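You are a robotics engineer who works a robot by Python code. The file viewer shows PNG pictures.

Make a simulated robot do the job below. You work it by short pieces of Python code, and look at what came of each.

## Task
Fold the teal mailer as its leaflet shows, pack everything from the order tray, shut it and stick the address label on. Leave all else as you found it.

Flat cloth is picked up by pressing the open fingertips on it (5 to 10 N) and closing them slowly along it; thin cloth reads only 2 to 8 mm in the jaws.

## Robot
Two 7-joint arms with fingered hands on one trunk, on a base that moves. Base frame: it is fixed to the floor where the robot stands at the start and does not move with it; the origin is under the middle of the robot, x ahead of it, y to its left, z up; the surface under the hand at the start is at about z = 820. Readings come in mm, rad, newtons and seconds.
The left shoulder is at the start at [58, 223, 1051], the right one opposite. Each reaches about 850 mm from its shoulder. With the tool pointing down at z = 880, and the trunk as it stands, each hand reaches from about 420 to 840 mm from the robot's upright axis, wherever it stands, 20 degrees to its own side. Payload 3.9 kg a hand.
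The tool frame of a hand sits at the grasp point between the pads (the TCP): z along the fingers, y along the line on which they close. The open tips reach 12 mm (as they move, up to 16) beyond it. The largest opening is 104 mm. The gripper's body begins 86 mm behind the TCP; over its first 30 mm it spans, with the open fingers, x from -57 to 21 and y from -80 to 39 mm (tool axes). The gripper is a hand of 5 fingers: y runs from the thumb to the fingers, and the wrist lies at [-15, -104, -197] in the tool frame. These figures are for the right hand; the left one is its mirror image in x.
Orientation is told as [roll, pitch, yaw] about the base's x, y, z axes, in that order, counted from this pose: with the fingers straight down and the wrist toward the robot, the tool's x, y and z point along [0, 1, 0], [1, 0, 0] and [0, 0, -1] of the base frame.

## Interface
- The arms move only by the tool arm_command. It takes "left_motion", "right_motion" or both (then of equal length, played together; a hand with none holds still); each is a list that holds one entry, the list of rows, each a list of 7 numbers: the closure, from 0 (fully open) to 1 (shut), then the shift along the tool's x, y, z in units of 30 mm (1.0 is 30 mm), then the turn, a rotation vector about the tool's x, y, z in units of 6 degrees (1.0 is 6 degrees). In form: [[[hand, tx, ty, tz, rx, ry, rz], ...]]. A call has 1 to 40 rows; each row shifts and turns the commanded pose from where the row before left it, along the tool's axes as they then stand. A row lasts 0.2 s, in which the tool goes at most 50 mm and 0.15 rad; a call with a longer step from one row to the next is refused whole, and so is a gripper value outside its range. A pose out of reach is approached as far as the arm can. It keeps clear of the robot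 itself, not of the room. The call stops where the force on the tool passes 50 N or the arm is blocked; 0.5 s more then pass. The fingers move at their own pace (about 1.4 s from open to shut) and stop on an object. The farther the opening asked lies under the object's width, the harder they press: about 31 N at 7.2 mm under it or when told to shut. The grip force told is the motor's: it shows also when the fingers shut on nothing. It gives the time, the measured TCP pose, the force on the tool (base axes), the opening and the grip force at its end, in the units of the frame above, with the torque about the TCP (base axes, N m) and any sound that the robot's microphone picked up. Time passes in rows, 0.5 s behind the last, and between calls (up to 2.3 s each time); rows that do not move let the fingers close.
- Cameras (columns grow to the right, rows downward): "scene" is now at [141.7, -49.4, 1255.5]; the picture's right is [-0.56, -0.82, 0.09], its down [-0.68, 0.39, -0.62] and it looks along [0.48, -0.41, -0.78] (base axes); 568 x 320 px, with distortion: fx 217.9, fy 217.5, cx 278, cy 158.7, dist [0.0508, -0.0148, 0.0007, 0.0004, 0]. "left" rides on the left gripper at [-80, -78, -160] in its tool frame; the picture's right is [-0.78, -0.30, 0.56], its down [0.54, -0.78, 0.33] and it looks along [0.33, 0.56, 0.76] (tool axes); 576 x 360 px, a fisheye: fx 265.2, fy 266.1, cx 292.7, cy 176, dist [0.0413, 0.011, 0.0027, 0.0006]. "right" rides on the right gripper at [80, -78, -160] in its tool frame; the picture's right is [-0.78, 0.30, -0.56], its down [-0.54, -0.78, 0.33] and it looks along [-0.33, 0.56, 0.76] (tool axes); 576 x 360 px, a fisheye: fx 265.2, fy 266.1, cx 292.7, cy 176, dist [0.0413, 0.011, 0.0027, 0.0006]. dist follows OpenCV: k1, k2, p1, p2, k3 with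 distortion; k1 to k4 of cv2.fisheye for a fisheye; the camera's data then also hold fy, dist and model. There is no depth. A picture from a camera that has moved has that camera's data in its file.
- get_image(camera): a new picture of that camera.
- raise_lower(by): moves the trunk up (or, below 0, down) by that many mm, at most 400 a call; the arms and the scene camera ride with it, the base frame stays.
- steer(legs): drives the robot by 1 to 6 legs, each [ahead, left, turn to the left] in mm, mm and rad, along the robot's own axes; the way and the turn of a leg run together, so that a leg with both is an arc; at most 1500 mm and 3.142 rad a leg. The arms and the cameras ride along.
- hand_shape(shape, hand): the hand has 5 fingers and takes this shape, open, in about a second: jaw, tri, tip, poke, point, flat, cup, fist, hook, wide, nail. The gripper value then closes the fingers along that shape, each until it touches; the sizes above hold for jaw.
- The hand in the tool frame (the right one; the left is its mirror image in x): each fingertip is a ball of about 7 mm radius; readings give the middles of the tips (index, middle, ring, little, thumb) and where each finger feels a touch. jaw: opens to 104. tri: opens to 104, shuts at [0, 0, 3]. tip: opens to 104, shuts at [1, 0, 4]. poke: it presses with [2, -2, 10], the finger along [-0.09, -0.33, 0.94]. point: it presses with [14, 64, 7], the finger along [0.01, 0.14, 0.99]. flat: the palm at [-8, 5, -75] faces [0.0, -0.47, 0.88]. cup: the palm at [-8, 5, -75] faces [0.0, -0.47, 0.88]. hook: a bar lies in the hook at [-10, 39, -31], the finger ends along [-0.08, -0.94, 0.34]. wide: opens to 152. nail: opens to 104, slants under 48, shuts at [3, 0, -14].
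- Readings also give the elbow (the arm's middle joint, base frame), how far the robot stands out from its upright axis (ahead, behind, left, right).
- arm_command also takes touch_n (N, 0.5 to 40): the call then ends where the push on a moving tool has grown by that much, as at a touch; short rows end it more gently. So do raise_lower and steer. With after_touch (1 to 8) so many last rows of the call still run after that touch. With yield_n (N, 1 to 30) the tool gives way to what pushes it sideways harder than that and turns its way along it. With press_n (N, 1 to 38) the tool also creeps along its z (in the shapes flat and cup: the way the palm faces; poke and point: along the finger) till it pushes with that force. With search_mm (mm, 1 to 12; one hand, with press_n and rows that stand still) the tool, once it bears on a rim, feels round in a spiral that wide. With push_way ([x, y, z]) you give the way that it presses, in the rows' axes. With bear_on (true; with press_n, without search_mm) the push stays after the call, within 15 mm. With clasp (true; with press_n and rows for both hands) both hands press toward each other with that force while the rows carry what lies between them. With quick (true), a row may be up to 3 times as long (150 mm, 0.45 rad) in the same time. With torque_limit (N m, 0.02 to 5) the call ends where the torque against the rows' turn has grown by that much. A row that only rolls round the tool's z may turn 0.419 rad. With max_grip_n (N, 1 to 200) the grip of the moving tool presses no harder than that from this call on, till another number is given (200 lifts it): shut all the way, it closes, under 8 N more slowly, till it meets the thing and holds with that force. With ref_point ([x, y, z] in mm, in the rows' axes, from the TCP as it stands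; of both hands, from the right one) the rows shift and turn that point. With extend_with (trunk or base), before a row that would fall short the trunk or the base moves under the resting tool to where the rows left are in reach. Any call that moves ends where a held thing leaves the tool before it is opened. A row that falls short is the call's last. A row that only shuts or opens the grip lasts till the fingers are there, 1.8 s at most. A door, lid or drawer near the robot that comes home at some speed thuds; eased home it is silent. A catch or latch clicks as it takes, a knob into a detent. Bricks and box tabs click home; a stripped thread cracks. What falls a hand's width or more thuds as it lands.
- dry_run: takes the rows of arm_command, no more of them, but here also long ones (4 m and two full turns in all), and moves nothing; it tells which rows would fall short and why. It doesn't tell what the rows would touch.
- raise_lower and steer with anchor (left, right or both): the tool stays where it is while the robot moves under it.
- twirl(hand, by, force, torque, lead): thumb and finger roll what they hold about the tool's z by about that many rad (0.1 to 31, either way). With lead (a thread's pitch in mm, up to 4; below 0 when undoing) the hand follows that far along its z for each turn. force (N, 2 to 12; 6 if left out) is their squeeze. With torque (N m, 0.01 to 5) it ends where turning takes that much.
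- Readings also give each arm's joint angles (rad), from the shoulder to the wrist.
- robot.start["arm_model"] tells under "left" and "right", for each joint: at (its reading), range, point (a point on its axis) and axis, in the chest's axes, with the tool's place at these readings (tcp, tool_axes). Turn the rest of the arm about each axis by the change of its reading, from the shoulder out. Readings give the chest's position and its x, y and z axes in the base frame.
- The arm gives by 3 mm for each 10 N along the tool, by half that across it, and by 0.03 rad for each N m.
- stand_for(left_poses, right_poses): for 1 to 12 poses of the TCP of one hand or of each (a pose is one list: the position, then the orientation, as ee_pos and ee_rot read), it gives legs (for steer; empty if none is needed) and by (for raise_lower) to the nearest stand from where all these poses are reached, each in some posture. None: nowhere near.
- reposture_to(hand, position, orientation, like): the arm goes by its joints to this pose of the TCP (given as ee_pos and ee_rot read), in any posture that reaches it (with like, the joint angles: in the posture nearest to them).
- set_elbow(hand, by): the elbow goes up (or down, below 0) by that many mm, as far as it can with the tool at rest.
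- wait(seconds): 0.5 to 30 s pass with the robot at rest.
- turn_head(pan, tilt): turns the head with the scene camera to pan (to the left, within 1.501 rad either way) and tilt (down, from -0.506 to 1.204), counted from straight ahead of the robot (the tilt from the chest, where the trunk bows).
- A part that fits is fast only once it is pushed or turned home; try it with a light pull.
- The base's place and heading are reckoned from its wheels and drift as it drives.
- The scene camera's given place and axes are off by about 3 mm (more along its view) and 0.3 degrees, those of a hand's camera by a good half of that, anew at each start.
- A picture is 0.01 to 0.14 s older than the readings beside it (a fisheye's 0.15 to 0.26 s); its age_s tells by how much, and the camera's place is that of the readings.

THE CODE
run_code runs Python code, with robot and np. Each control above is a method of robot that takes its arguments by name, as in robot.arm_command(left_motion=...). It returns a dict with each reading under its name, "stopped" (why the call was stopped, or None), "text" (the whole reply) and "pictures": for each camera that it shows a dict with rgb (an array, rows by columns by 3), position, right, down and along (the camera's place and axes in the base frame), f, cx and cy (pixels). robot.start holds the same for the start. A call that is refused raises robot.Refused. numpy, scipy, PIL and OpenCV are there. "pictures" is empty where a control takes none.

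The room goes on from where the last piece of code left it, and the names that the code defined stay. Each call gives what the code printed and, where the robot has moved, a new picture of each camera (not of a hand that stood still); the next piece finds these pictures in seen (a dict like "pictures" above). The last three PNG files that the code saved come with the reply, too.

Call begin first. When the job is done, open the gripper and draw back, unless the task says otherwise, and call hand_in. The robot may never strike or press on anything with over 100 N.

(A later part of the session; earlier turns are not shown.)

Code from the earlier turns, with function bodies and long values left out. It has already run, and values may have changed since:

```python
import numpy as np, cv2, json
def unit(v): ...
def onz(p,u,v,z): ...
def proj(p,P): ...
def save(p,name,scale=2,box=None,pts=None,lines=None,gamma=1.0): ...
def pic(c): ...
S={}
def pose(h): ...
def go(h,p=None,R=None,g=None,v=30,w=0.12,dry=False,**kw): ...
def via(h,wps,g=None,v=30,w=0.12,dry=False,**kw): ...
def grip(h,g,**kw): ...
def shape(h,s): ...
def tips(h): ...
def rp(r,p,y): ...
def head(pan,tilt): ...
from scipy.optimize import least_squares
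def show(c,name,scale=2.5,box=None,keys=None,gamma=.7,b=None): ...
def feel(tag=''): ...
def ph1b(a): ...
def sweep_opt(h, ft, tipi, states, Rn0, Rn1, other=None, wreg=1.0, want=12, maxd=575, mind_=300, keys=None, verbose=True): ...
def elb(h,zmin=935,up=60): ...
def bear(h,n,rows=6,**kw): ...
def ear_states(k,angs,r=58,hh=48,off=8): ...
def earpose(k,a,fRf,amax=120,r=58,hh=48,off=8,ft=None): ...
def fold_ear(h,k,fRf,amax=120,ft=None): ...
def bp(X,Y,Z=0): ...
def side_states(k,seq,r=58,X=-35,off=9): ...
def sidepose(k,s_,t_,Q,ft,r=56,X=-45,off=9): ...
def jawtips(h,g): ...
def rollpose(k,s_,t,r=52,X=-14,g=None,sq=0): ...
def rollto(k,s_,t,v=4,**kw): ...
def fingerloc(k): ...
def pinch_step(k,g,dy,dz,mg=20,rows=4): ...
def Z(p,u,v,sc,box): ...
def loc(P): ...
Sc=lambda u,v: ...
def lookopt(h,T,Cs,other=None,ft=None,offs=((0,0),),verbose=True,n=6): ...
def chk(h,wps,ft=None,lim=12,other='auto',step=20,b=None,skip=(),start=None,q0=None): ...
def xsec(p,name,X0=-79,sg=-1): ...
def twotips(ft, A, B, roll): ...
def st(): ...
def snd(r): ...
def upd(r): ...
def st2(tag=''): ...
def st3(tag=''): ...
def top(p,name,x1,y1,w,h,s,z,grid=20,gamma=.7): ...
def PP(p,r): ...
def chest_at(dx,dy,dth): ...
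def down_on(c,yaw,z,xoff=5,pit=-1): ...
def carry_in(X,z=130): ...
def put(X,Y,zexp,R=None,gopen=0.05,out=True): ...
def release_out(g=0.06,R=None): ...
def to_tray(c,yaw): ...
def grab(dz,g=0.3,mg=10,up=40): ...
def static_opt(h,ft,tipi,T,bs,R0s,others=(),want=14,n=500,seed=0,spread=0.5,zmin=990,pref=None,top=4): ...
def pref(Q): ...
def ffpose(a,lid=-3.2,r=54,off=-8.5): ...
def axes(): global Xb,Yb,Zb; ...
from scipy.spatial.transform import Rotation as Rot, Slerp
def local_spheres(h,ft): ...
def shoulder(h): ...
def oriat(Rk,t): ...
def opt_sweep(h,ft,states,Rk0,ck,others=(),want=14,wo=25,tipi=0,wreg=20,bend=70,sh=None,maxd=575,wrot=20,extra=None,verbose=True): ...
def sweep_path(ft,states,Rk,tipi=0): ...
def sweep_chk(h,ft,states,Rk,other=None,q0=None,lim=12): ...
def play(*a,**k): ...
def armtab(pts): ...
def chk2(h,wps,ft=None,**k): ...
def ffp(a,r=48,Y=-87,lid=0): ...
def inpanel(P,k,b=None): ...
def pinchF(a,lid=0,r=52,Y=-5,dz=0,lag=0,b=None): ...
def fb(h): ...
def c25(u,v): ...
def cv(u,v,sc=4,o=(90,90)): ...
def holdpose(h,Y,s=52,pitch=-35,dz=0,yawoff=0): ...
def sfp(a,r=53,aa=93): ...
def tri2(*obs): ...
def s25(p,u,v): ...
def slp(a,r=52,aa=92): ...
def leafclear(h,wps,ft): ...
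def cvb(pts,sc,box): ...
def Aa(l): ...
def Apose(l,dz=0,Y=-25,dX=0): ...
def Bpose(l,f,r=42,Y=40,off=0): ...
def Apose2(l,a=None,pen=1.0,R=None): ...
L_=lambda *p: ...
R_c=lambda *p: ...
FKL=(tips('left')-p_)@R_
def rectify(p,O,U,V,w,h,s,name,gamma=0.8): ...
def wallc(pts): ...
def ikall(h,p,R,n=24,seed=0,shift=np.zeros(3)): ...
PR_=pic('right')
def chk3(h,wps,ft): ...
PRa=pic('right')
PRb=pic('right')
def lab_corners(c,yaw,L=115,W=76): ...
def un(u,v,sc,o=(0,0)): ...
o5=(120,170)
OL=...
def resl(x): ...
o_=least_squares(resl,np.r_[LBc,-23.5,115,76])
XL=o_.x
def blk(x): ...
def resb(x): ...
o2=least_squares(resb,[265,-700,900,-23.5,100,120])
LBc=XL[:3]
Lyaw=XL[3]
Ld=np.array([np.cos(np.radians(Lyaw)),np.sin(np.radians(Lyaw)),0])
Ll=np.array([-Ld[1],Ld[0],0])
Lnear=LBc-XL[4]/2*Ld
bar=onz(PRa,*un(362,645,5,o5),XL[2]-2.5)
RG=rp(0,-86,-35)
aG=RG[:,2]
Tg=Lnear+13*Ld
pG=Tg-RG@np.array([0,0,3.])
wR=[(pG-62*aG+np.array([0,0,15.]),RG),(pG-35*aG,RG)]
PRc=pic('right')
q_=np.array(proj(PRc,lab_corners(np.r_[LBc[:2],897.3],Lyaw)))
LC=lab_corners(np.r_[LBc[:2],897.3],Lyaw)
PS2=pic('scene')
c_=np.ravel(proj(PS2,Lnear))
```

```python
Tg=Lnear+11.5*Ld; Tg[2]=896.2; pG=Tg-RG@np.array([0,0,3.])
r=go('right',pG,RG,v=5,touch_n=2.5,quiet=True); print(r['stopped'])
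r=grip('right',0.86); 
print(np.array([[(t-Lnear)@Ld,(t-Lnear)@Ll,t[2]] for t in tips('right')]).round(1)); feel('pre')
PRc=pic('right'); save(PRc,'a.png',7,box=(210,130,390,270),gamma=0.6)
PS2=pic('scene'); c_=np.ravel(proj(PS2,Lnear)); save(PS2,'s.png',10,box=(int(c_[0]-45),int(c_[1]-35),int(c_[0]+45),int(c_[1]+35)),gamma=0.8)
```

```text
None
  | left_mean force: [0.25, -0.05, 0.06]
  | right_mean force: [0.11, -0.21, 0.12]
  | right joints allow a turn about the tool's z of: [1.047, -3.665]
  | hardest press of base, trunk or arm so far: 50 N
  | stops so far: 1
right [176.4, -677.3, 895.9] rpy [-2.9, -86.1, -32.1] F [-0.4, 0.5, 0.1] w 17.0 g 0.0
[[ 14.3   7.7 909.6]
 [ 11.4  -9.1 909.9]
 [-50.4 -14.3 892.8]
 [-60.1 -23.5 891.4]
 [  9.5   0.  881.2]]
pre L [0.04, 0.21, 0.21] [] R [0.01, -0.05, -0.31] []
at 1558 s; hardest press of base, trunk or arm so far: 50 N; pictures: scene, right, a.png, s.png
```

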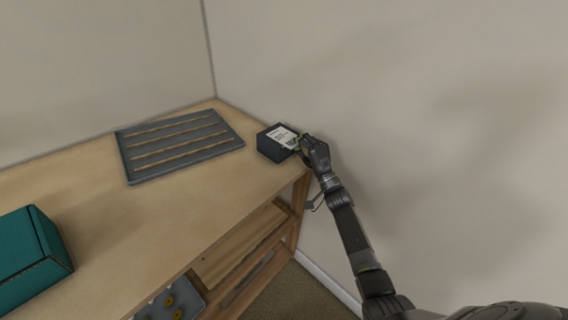

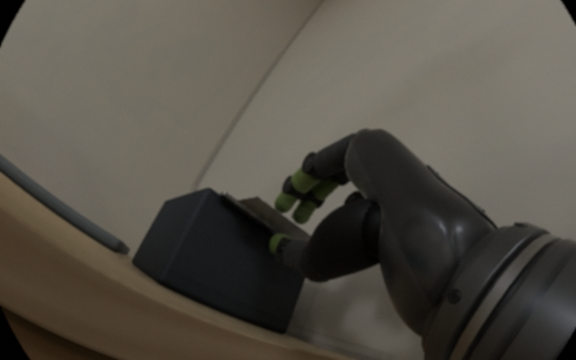

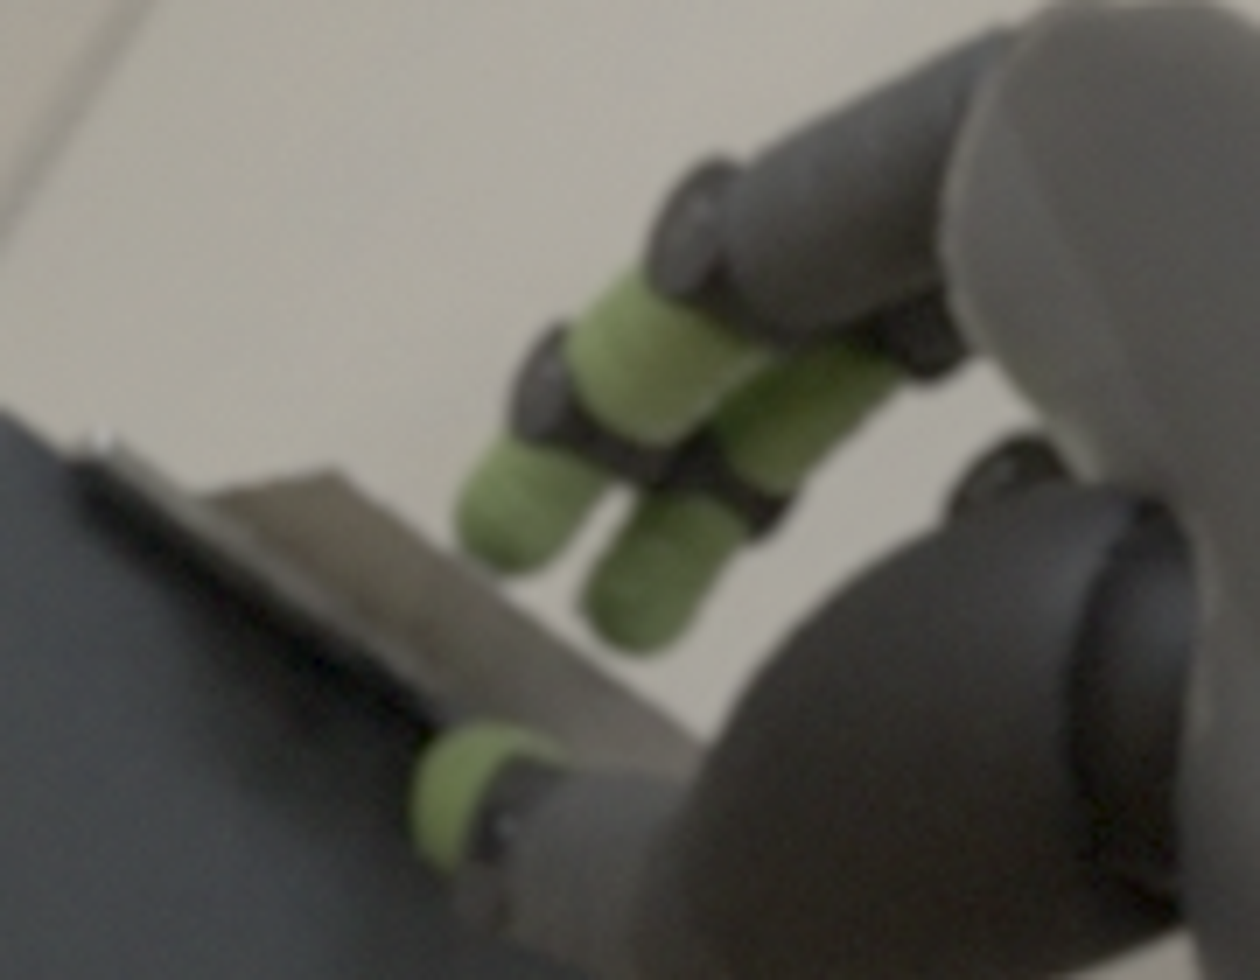

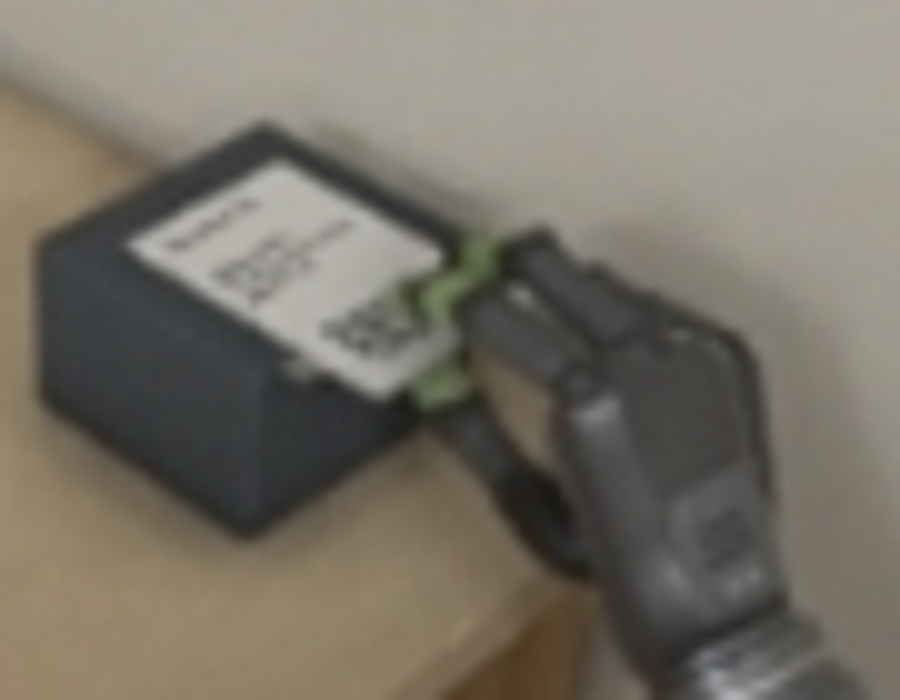

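```python
p_,R_=pose('right')
r=go('right',pG+3.0*Ld+np.array([0,0,0.5]),RG,v=2,touch_n=2.5,quiet=True); print(r['stopped'],(pose('right')[0]-p_).round(1))
r=grip('right',1.0,max_grip_n=12); feel('grip'); print(S['right_width'],S['right_grasp_force'],S['right_touch'])
print(np.array([[(t-Lnear)@Ld,(t-Lnear)@Ll,t[2]] for t in tips('right')]).round(1))
PRc=pic('right'); save(PRc,'a.png',7,box=(210,130,390,270),gamma=0.6)
PS2=pic('scene'); save(PS2,'s.png',10,box=(int(c_[0]-45),int(c_[1]-35),int(c_[0]+45),int(c_[1]+35)),gamma=0.8)
```

```text
None [ 2.  -1.  -0.1]
  | left_mean force: [-0.23, -0.51, 0.06]
  | right_mean force: [0.17, -0.03, 0.35]
  | right_touch: [[9.3, 0.7, 5.4], [-8.6, -1.3, 3.3], -, -, [-0.5, -1.0, 1.8]]
  | right joints allow a turn about the tool's z of: [1.047, -3.665]
  | hardest press of base, trunk or arm so far: 50 N
  | stops so far: 1
right [178.6, -678.5, 895.9] rpy [-2.9, -86.1, -32.0] F [0.5, 0.9, 1.0] w 0.1 g 12.3
grip L [0.14, -0.03, 0.05] [] R [-0.09, 0.13, 0.13] [0, 1, 4]
0.1 12.0 [[9.2, 0.3, 4.5], [-6.9, -1.1, 4.1], None, None, [0.1, -1.1, 1.9]]
[[ 15.9   6.9 901.4]
 [ 11.6  -9.  901.6]
 [-54.9 -14.1 894.5]
 [-62.2 -23.  894.4]
 [ 13.4  -1.6 890.9]]
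at 1561 s; hardest press of base, trunk or arm so far: 50 N; pictures: scene, right, a.png, s.png
```

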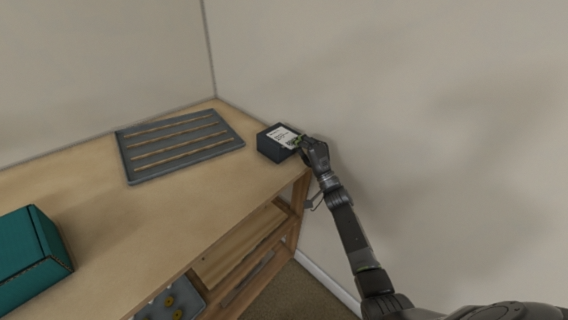

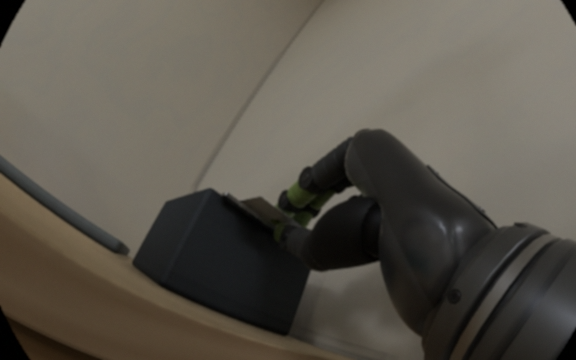

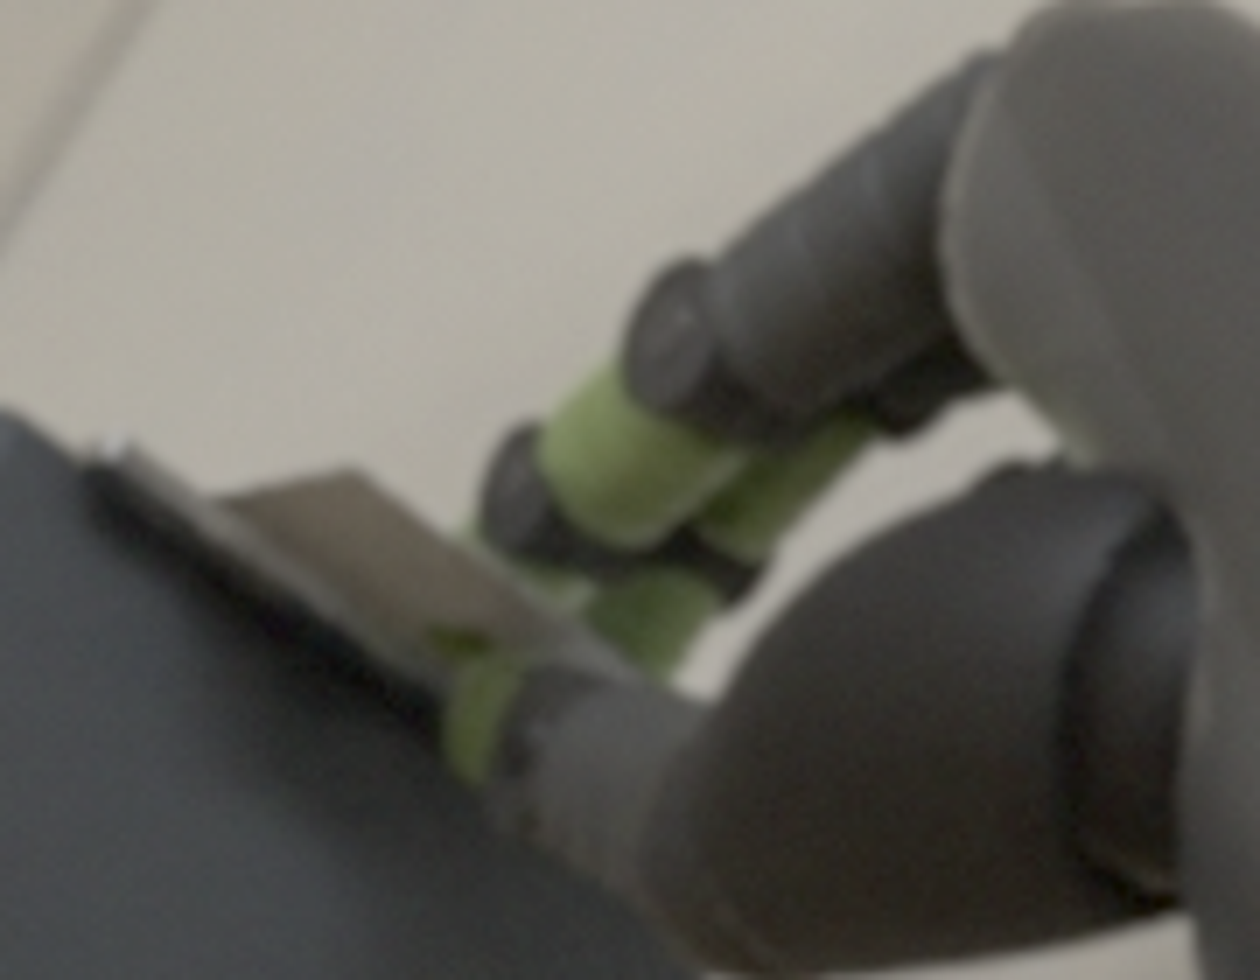

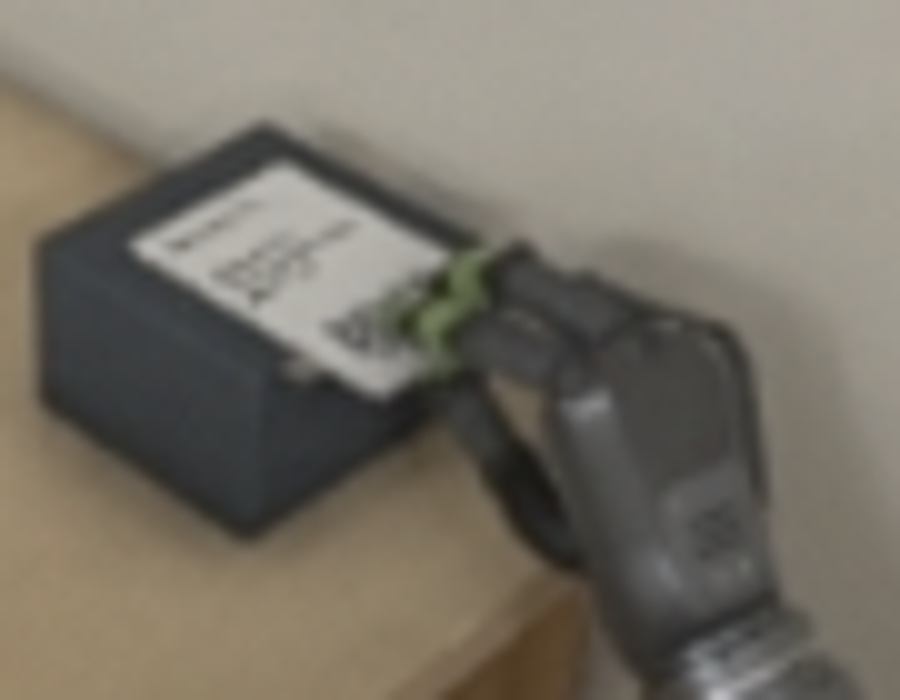

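```python
p_,R_=pose('right')
for d_,z_ in ((1,5),(3,12),(8,25)):
    r=go('right',p_-d_*Ld+np.array([0,0,z_]),R_,v=2.5,touch_n=6,quiet=True); feel(z_); print(r['stopped'],S['right_width'],S['right_grasp_force'],S['right_touch'])
    if r['stopped']: break
PRc=pic('right'); save(PRc,'a.png',5,box=(150,130,390,330),gamma=0.6)
PS2=pic('scene'); save(PS2,'s.png',10,box=(int(c_[0]-45),int(c_[1]-35),int(c_[0]+45),int(c_[1]+35)),gamma=0.8)
```

```text
5 L [0.16, 0.05, -0.39] [] R [0.47, -0.33, 0.25] [0, 1, 4]
None 0.1 11.8 [[9.2, -1.4, 3.2], [-9.0, -0.3, 4.1], None, None, [-0.5, -1.0, 1.6]]
12 L [0.11, -0.24, -0.37] [] R [0.12, -0.22, -0.18] [0, 1, 4]
None 0.1 11.7 [[8.9, -1.1, 4.0], [-8.8, 0.2, 3.3], None, None, [-0.1, -1.6, 2.8]]
25 L [-0.17, 0.05, -0.17] [] R [0.18, -0.04, -0.43] [0, 1, 4]
None 0.1 12.0 [[8.6, -1.0, 3.7], [-8.5, 0.1, 2.8], None, None, [-0.6, -1.8, 3.7]]
at 1566 s; hardest press of base, trunk or arm so far: 50 N; pictures: scene, right, a.png, s.png
```

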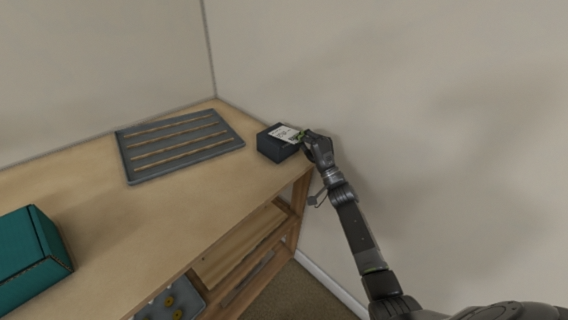

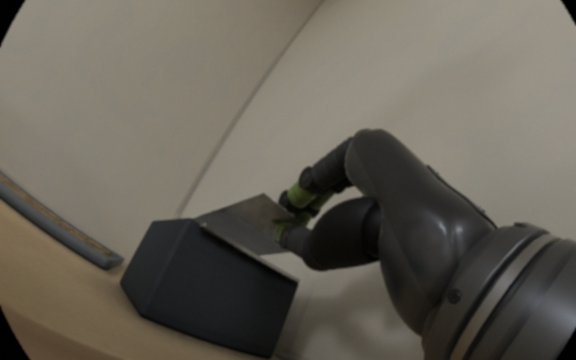

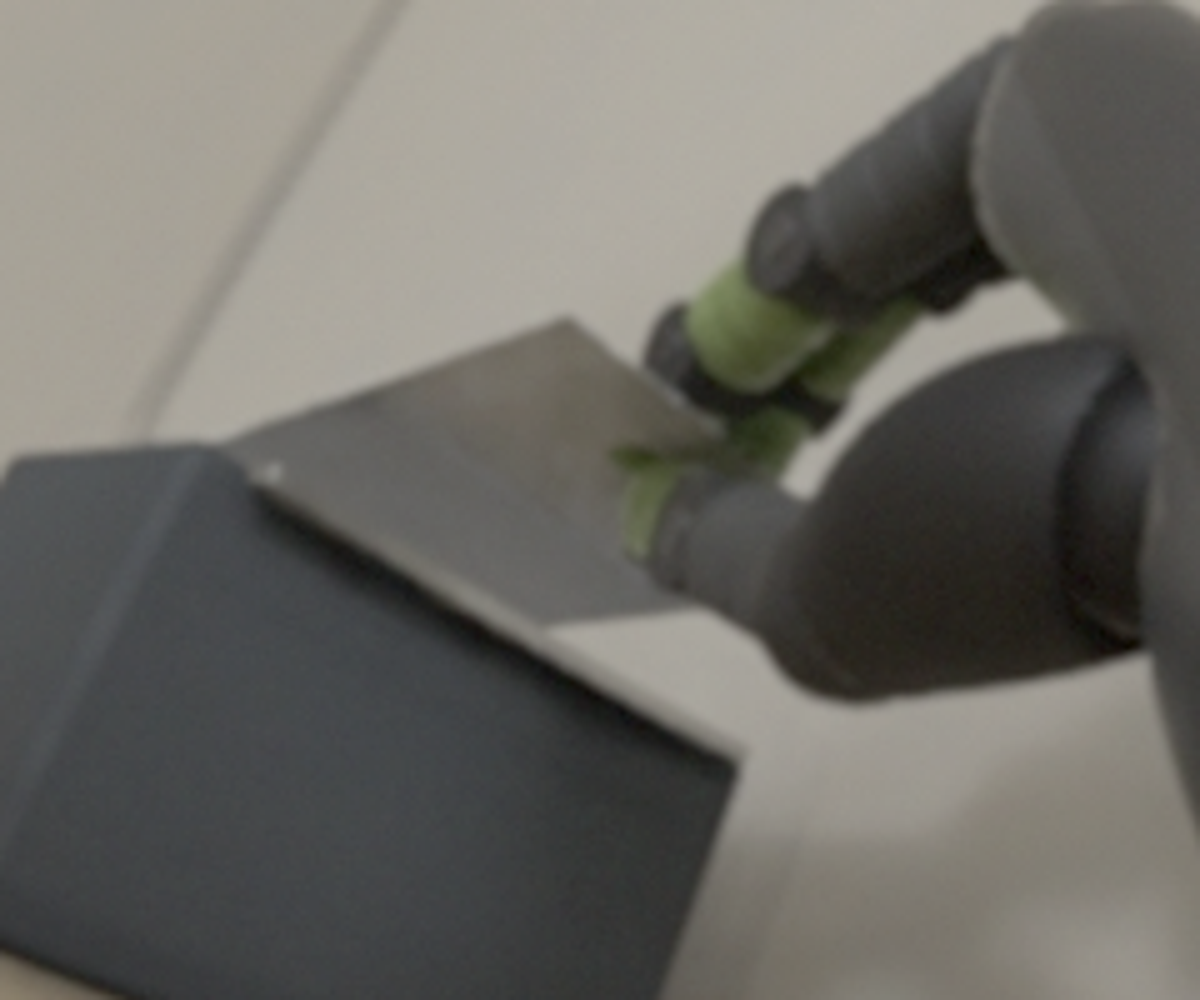

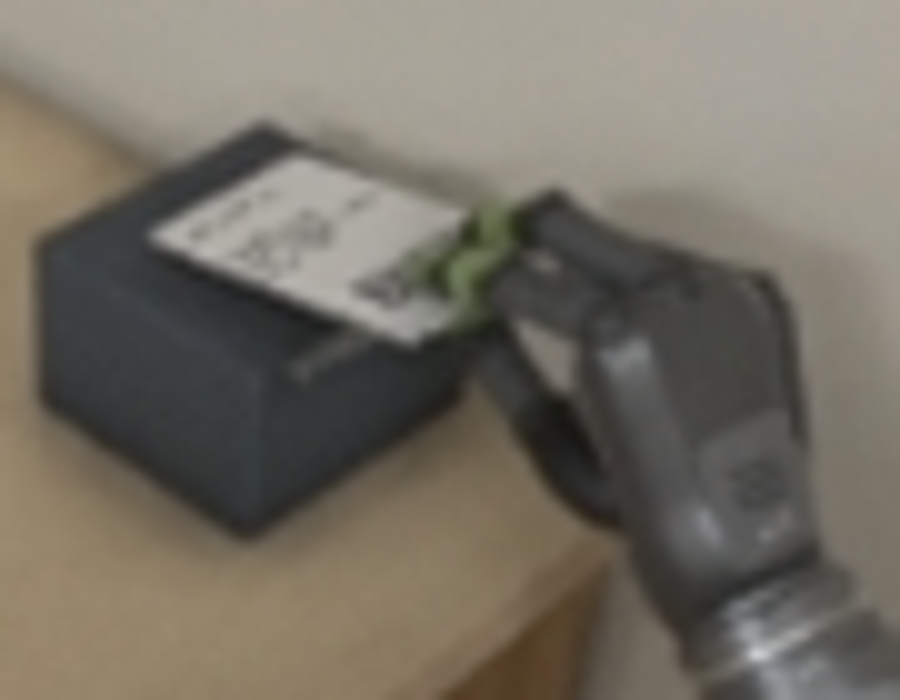

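```python
p_,R_=pose('right')
wR=[(p_+np.array([0,8,45.]),R_),(np.array([235,-560,1020.]),rp(0,-78,-36))]
chk3('right',wR,jawtips('right',0.95))
r=via('right',wR,v=12,w=0.06); upd(robot.wait(seconds=0.6)); print(S['right_touch'],S['right_elbow'])
PRd=pic('right'); PSd=pic('scene')
save(PRd,'a.png',6,box=(170,150,370,310),gamma=0.6)
c2=np.ravel(proj(PSd,pose('right')[0]+40*Ld)); bs=(int(c2[0]-45),int(c2[1]-35),int(c2[0]+45),int(c2[1]+35)); print(bs); save(PSd,'s.png',10,box=bs,gamma=0.8)
```

```text
0 [ 171. -673.  937.] ik 0 table:wrist -52
   1 [ 171. -670.  952.] ik 0 table:wrist -37
   2 [ 171. -668.  967.] ik 0 table:wrist -22
   3 [ 180. -652.  974.] ik 0 table:wrist -10
   4 [ 189. -637.  982.] ik 0 table:wrist 2
   5 [ 198. -621.  990.] ik 0 table:wrist 14
n 10 ik worst 0.0 margin 0.43 elbow zmin 803 end elbow [-184. -326.  812.]
   arm-table clearance min 83
   wall: arm 65 hand 48 [ 0.24  0.43 -0.09  2.09 -0.47 -0.21  0.9 ]
  | right_touch: [[9.0, -0.2, 3.4], [-10.0, -1.3, 3.1], -, -, [0.0, -0.8, 3.0]]
  | right joints allow a turn about the tool's z of: [0.698, -4.887]
  | hardest press of base, trunk or arm so far: 50 N
  | stops so far: 1
right [234.8, -559.5, 1018.7] rpy [-0.1, -77.8, -36.2] F [0.1, 0.4, -0.1] w 0.1 g 12.0
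[[8.7, -0.8, 4.7], [-8.8, -0.9, 2.7], None, None, [0.4, -1.5, 3.1]] [-186.2, -326.8, 810.4]
(211, 85, 301, 155)
at 1570 s; hardest press of base, trunk or arm so far: 50 N; pictures: scene, right, a.png, s.png
```

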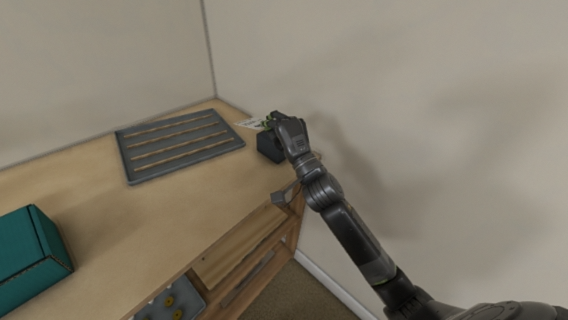

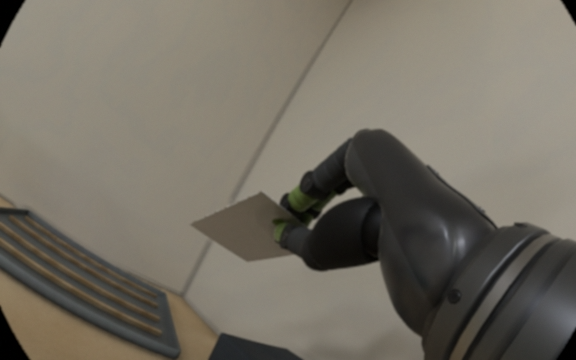

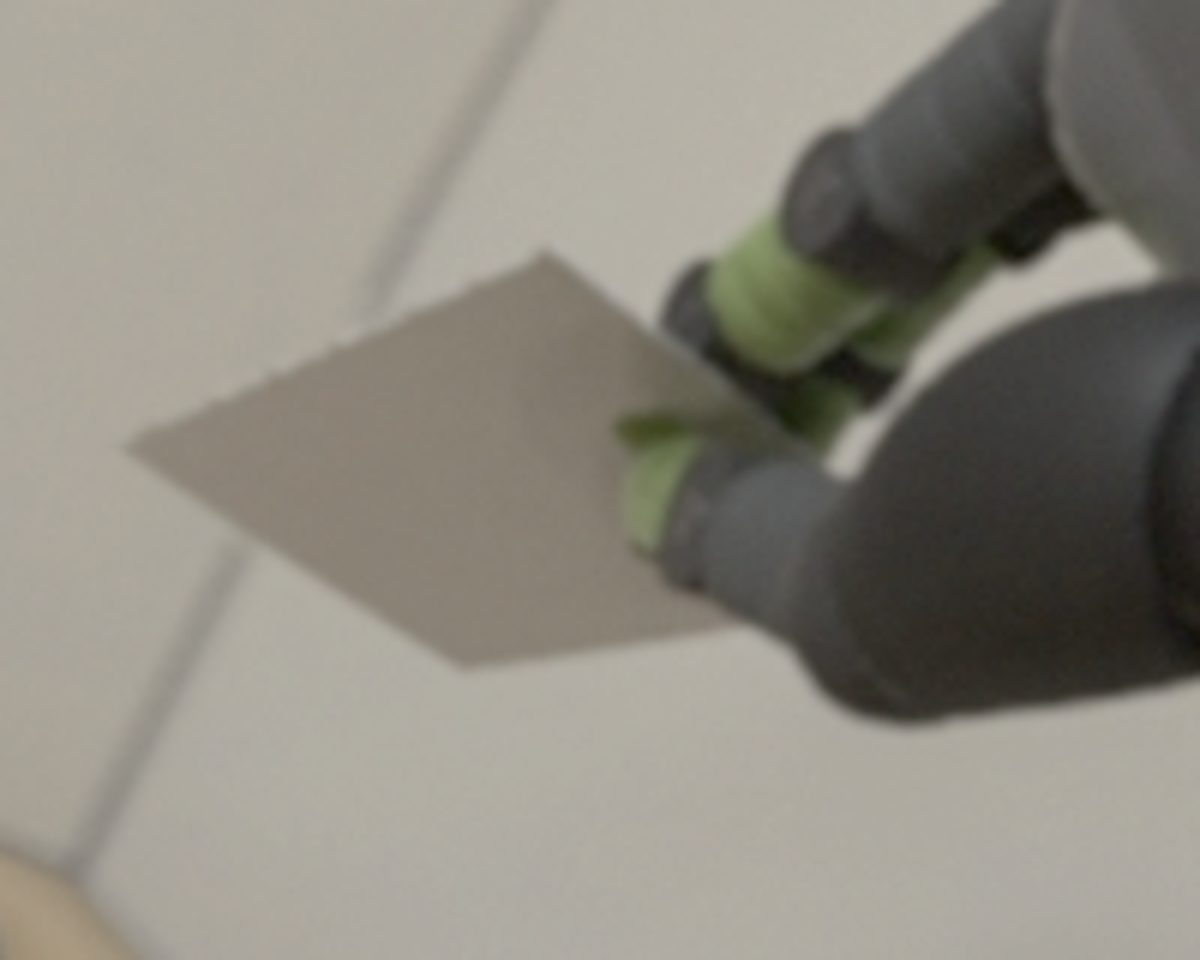

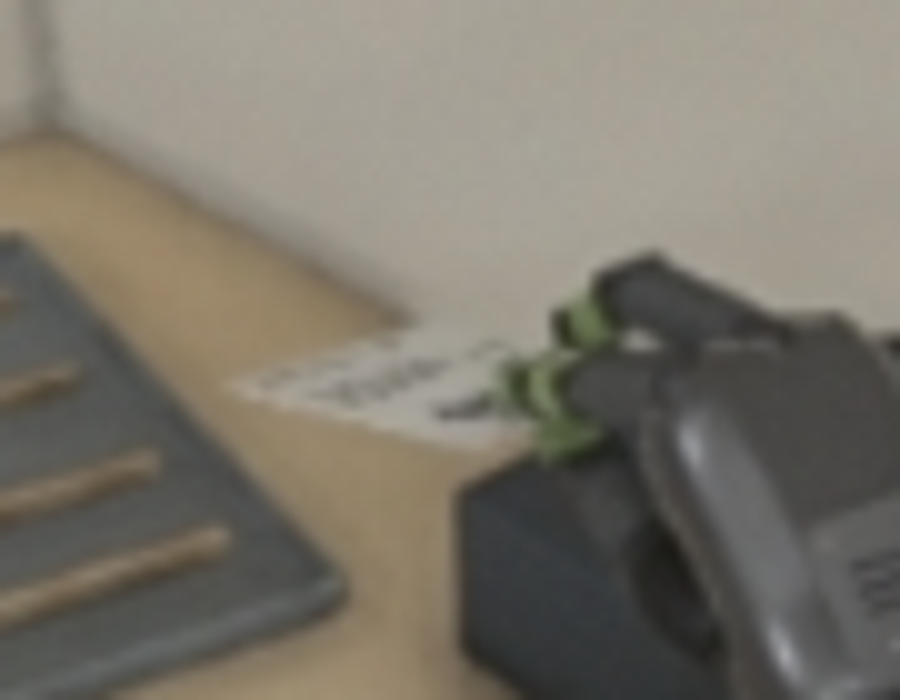

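```python
LLOC=np.array([[57.3,38,0],[57.3,-38,0],[-57.3,-38,0],[-57.3,38,0]])  # far-left, far-right, near-right, near-left
def fitlabel(obs,pinch=None,x0=None,lines=(),wp=1.0):
    def Rl(x): return Rot.from_euler('ZYX',x[3:6],degrees=True).as_matrix()
    def res(x):
        C_=x[:3]+LLOC@Rl(x).T; r_=[]
        for P_,i,U,w_ in obs: r_+=list(w_*(np.ravel(proj(P_,C_[i]))-U))
        for P_,i,j,U,w_ in lines:
            q=np.array(proj(P_,C_[i]+np.linspace(0,1,120)[:,None]*(C_[j]-C_[i]))); k=np.argmin(np.linalg.norm(q[:-1]-U,axis=1)); t=unit(q[k+1]-q[k]); d=U-q[k]; r_.append(w_*(t[0]*d[1]-t[1]*d[0]))
        if pinch is not None: r_.append(wp*(pinch-x[:3])@Rl(x)[:,2])
        return np.array(r_)
    o=least_squares(res,x0,diff_step=1e-4); print('label',o.x.round(1),'res',o.fun.round(1)); return o.x[:3],Rl(o.x),o.x
p_,R_=pose('right'); o6=(170,150); pin=p_+R_@np.array([0,-0.8,3.3])
cL,RL_,xL=fitlabel([(PRd,0,un(122,448,6,o6),1),(PRd,1,un(462,668,6,o6),1),(PRd,3,un(547,250,6,o6),1)],pin,np.r_[pin+45*Ld-np.array([0,0,15]),-24,18,0],[(PRd,1,2,un(745,624,6,o6),1),(PRd,3,2,un(830,475,6,o6),1)])
tL=R_.T@(cL-p_); QL=R_.T@RL_; print('in tool',tL.round(1),'\n',QL.round(2),'pinch in label',(RL_.T@(pin-cL)).round(1))
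```

```text
label [ 272.  -578.6 1006.   -26.9   17.1    3.3] res [-1.2 -0.6  1.   0.1 -0.2  0.3 -0.8  0.2 -0.8]
in tool [ 6.7 -3.4 42.9] 
 [[ 0.15  0.99 -0.01]
 [-0.09  0.02  1.  ]
 [ 0.98 -0.15  0.09]] pinch in label [-40.2  -0.6  -0.8]
at 1570 s; hardest press of base, trunk or arm so far: 50 N; pictures: none, as the robot has not moved
```

```python
pl,Rl=pose('left'); print(pl)
wL=[(np.array([545,-160,1085.]),rp(0,-25,-65))]
chk3('left',wL,FKL)
r=via('left',wL,v=25,quiet=True); shape('left','poke')
hd=S['robot x, y, heading'][2]; d_=np.array([146,296.]); leg=[float(d_@[np.cos(hd),np.sin(hd)]),float(d_@[-np.sin(hd),np.cos(hd)]),0]; print(leg)
r=robot.steer(legs=[leg]); upd(r); print(r['stopped'],S['robot x, y, heading'],S['right_width'],S['right_grasp_force'])
head(0.0,0.72); PS_=pic('scene'); PL_=pic('left'); PR_=pic('right')
show(PS_,'s.png',3,keys=['F','SL','SR','B']); show(PL_,'l.png',2.5,keys=['F','SL','SR','B']); show(PR_,'r.png',2.5,keys=['F','SL','SR','B'])
```

```text
[ 675.6 -177.2 1059.6]
   2 [ 620. -170. 1070.] ik 177 
   3 [ 601. -167. 1074.] ik 145 
   4 [ 582. -165. 1078.] ik 184 
   5 [ 564. -162. 1081.] ik 205 
   6 [ 545. -160. 1085.] ik 215 
n 7 ik worst 215.5 margin 0.01 elbow zmin 1096 end elbow [ 471.  278. 1096.]
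   arm-table clearance min 227
   wall: arm 748 hand 681 [ 1.51  1.27 -0.95  2.07 -1.85  1.02  2.99]
[-100.92688499927942, 314.2383870317919, 0]
None [137.0, 293.2, -0.766] 0.1 12.2
at 1578 s; hardest press of base, trunk or arm so far: 50 N; pictures: scene, right, left, s.png, l.png, r.png
```

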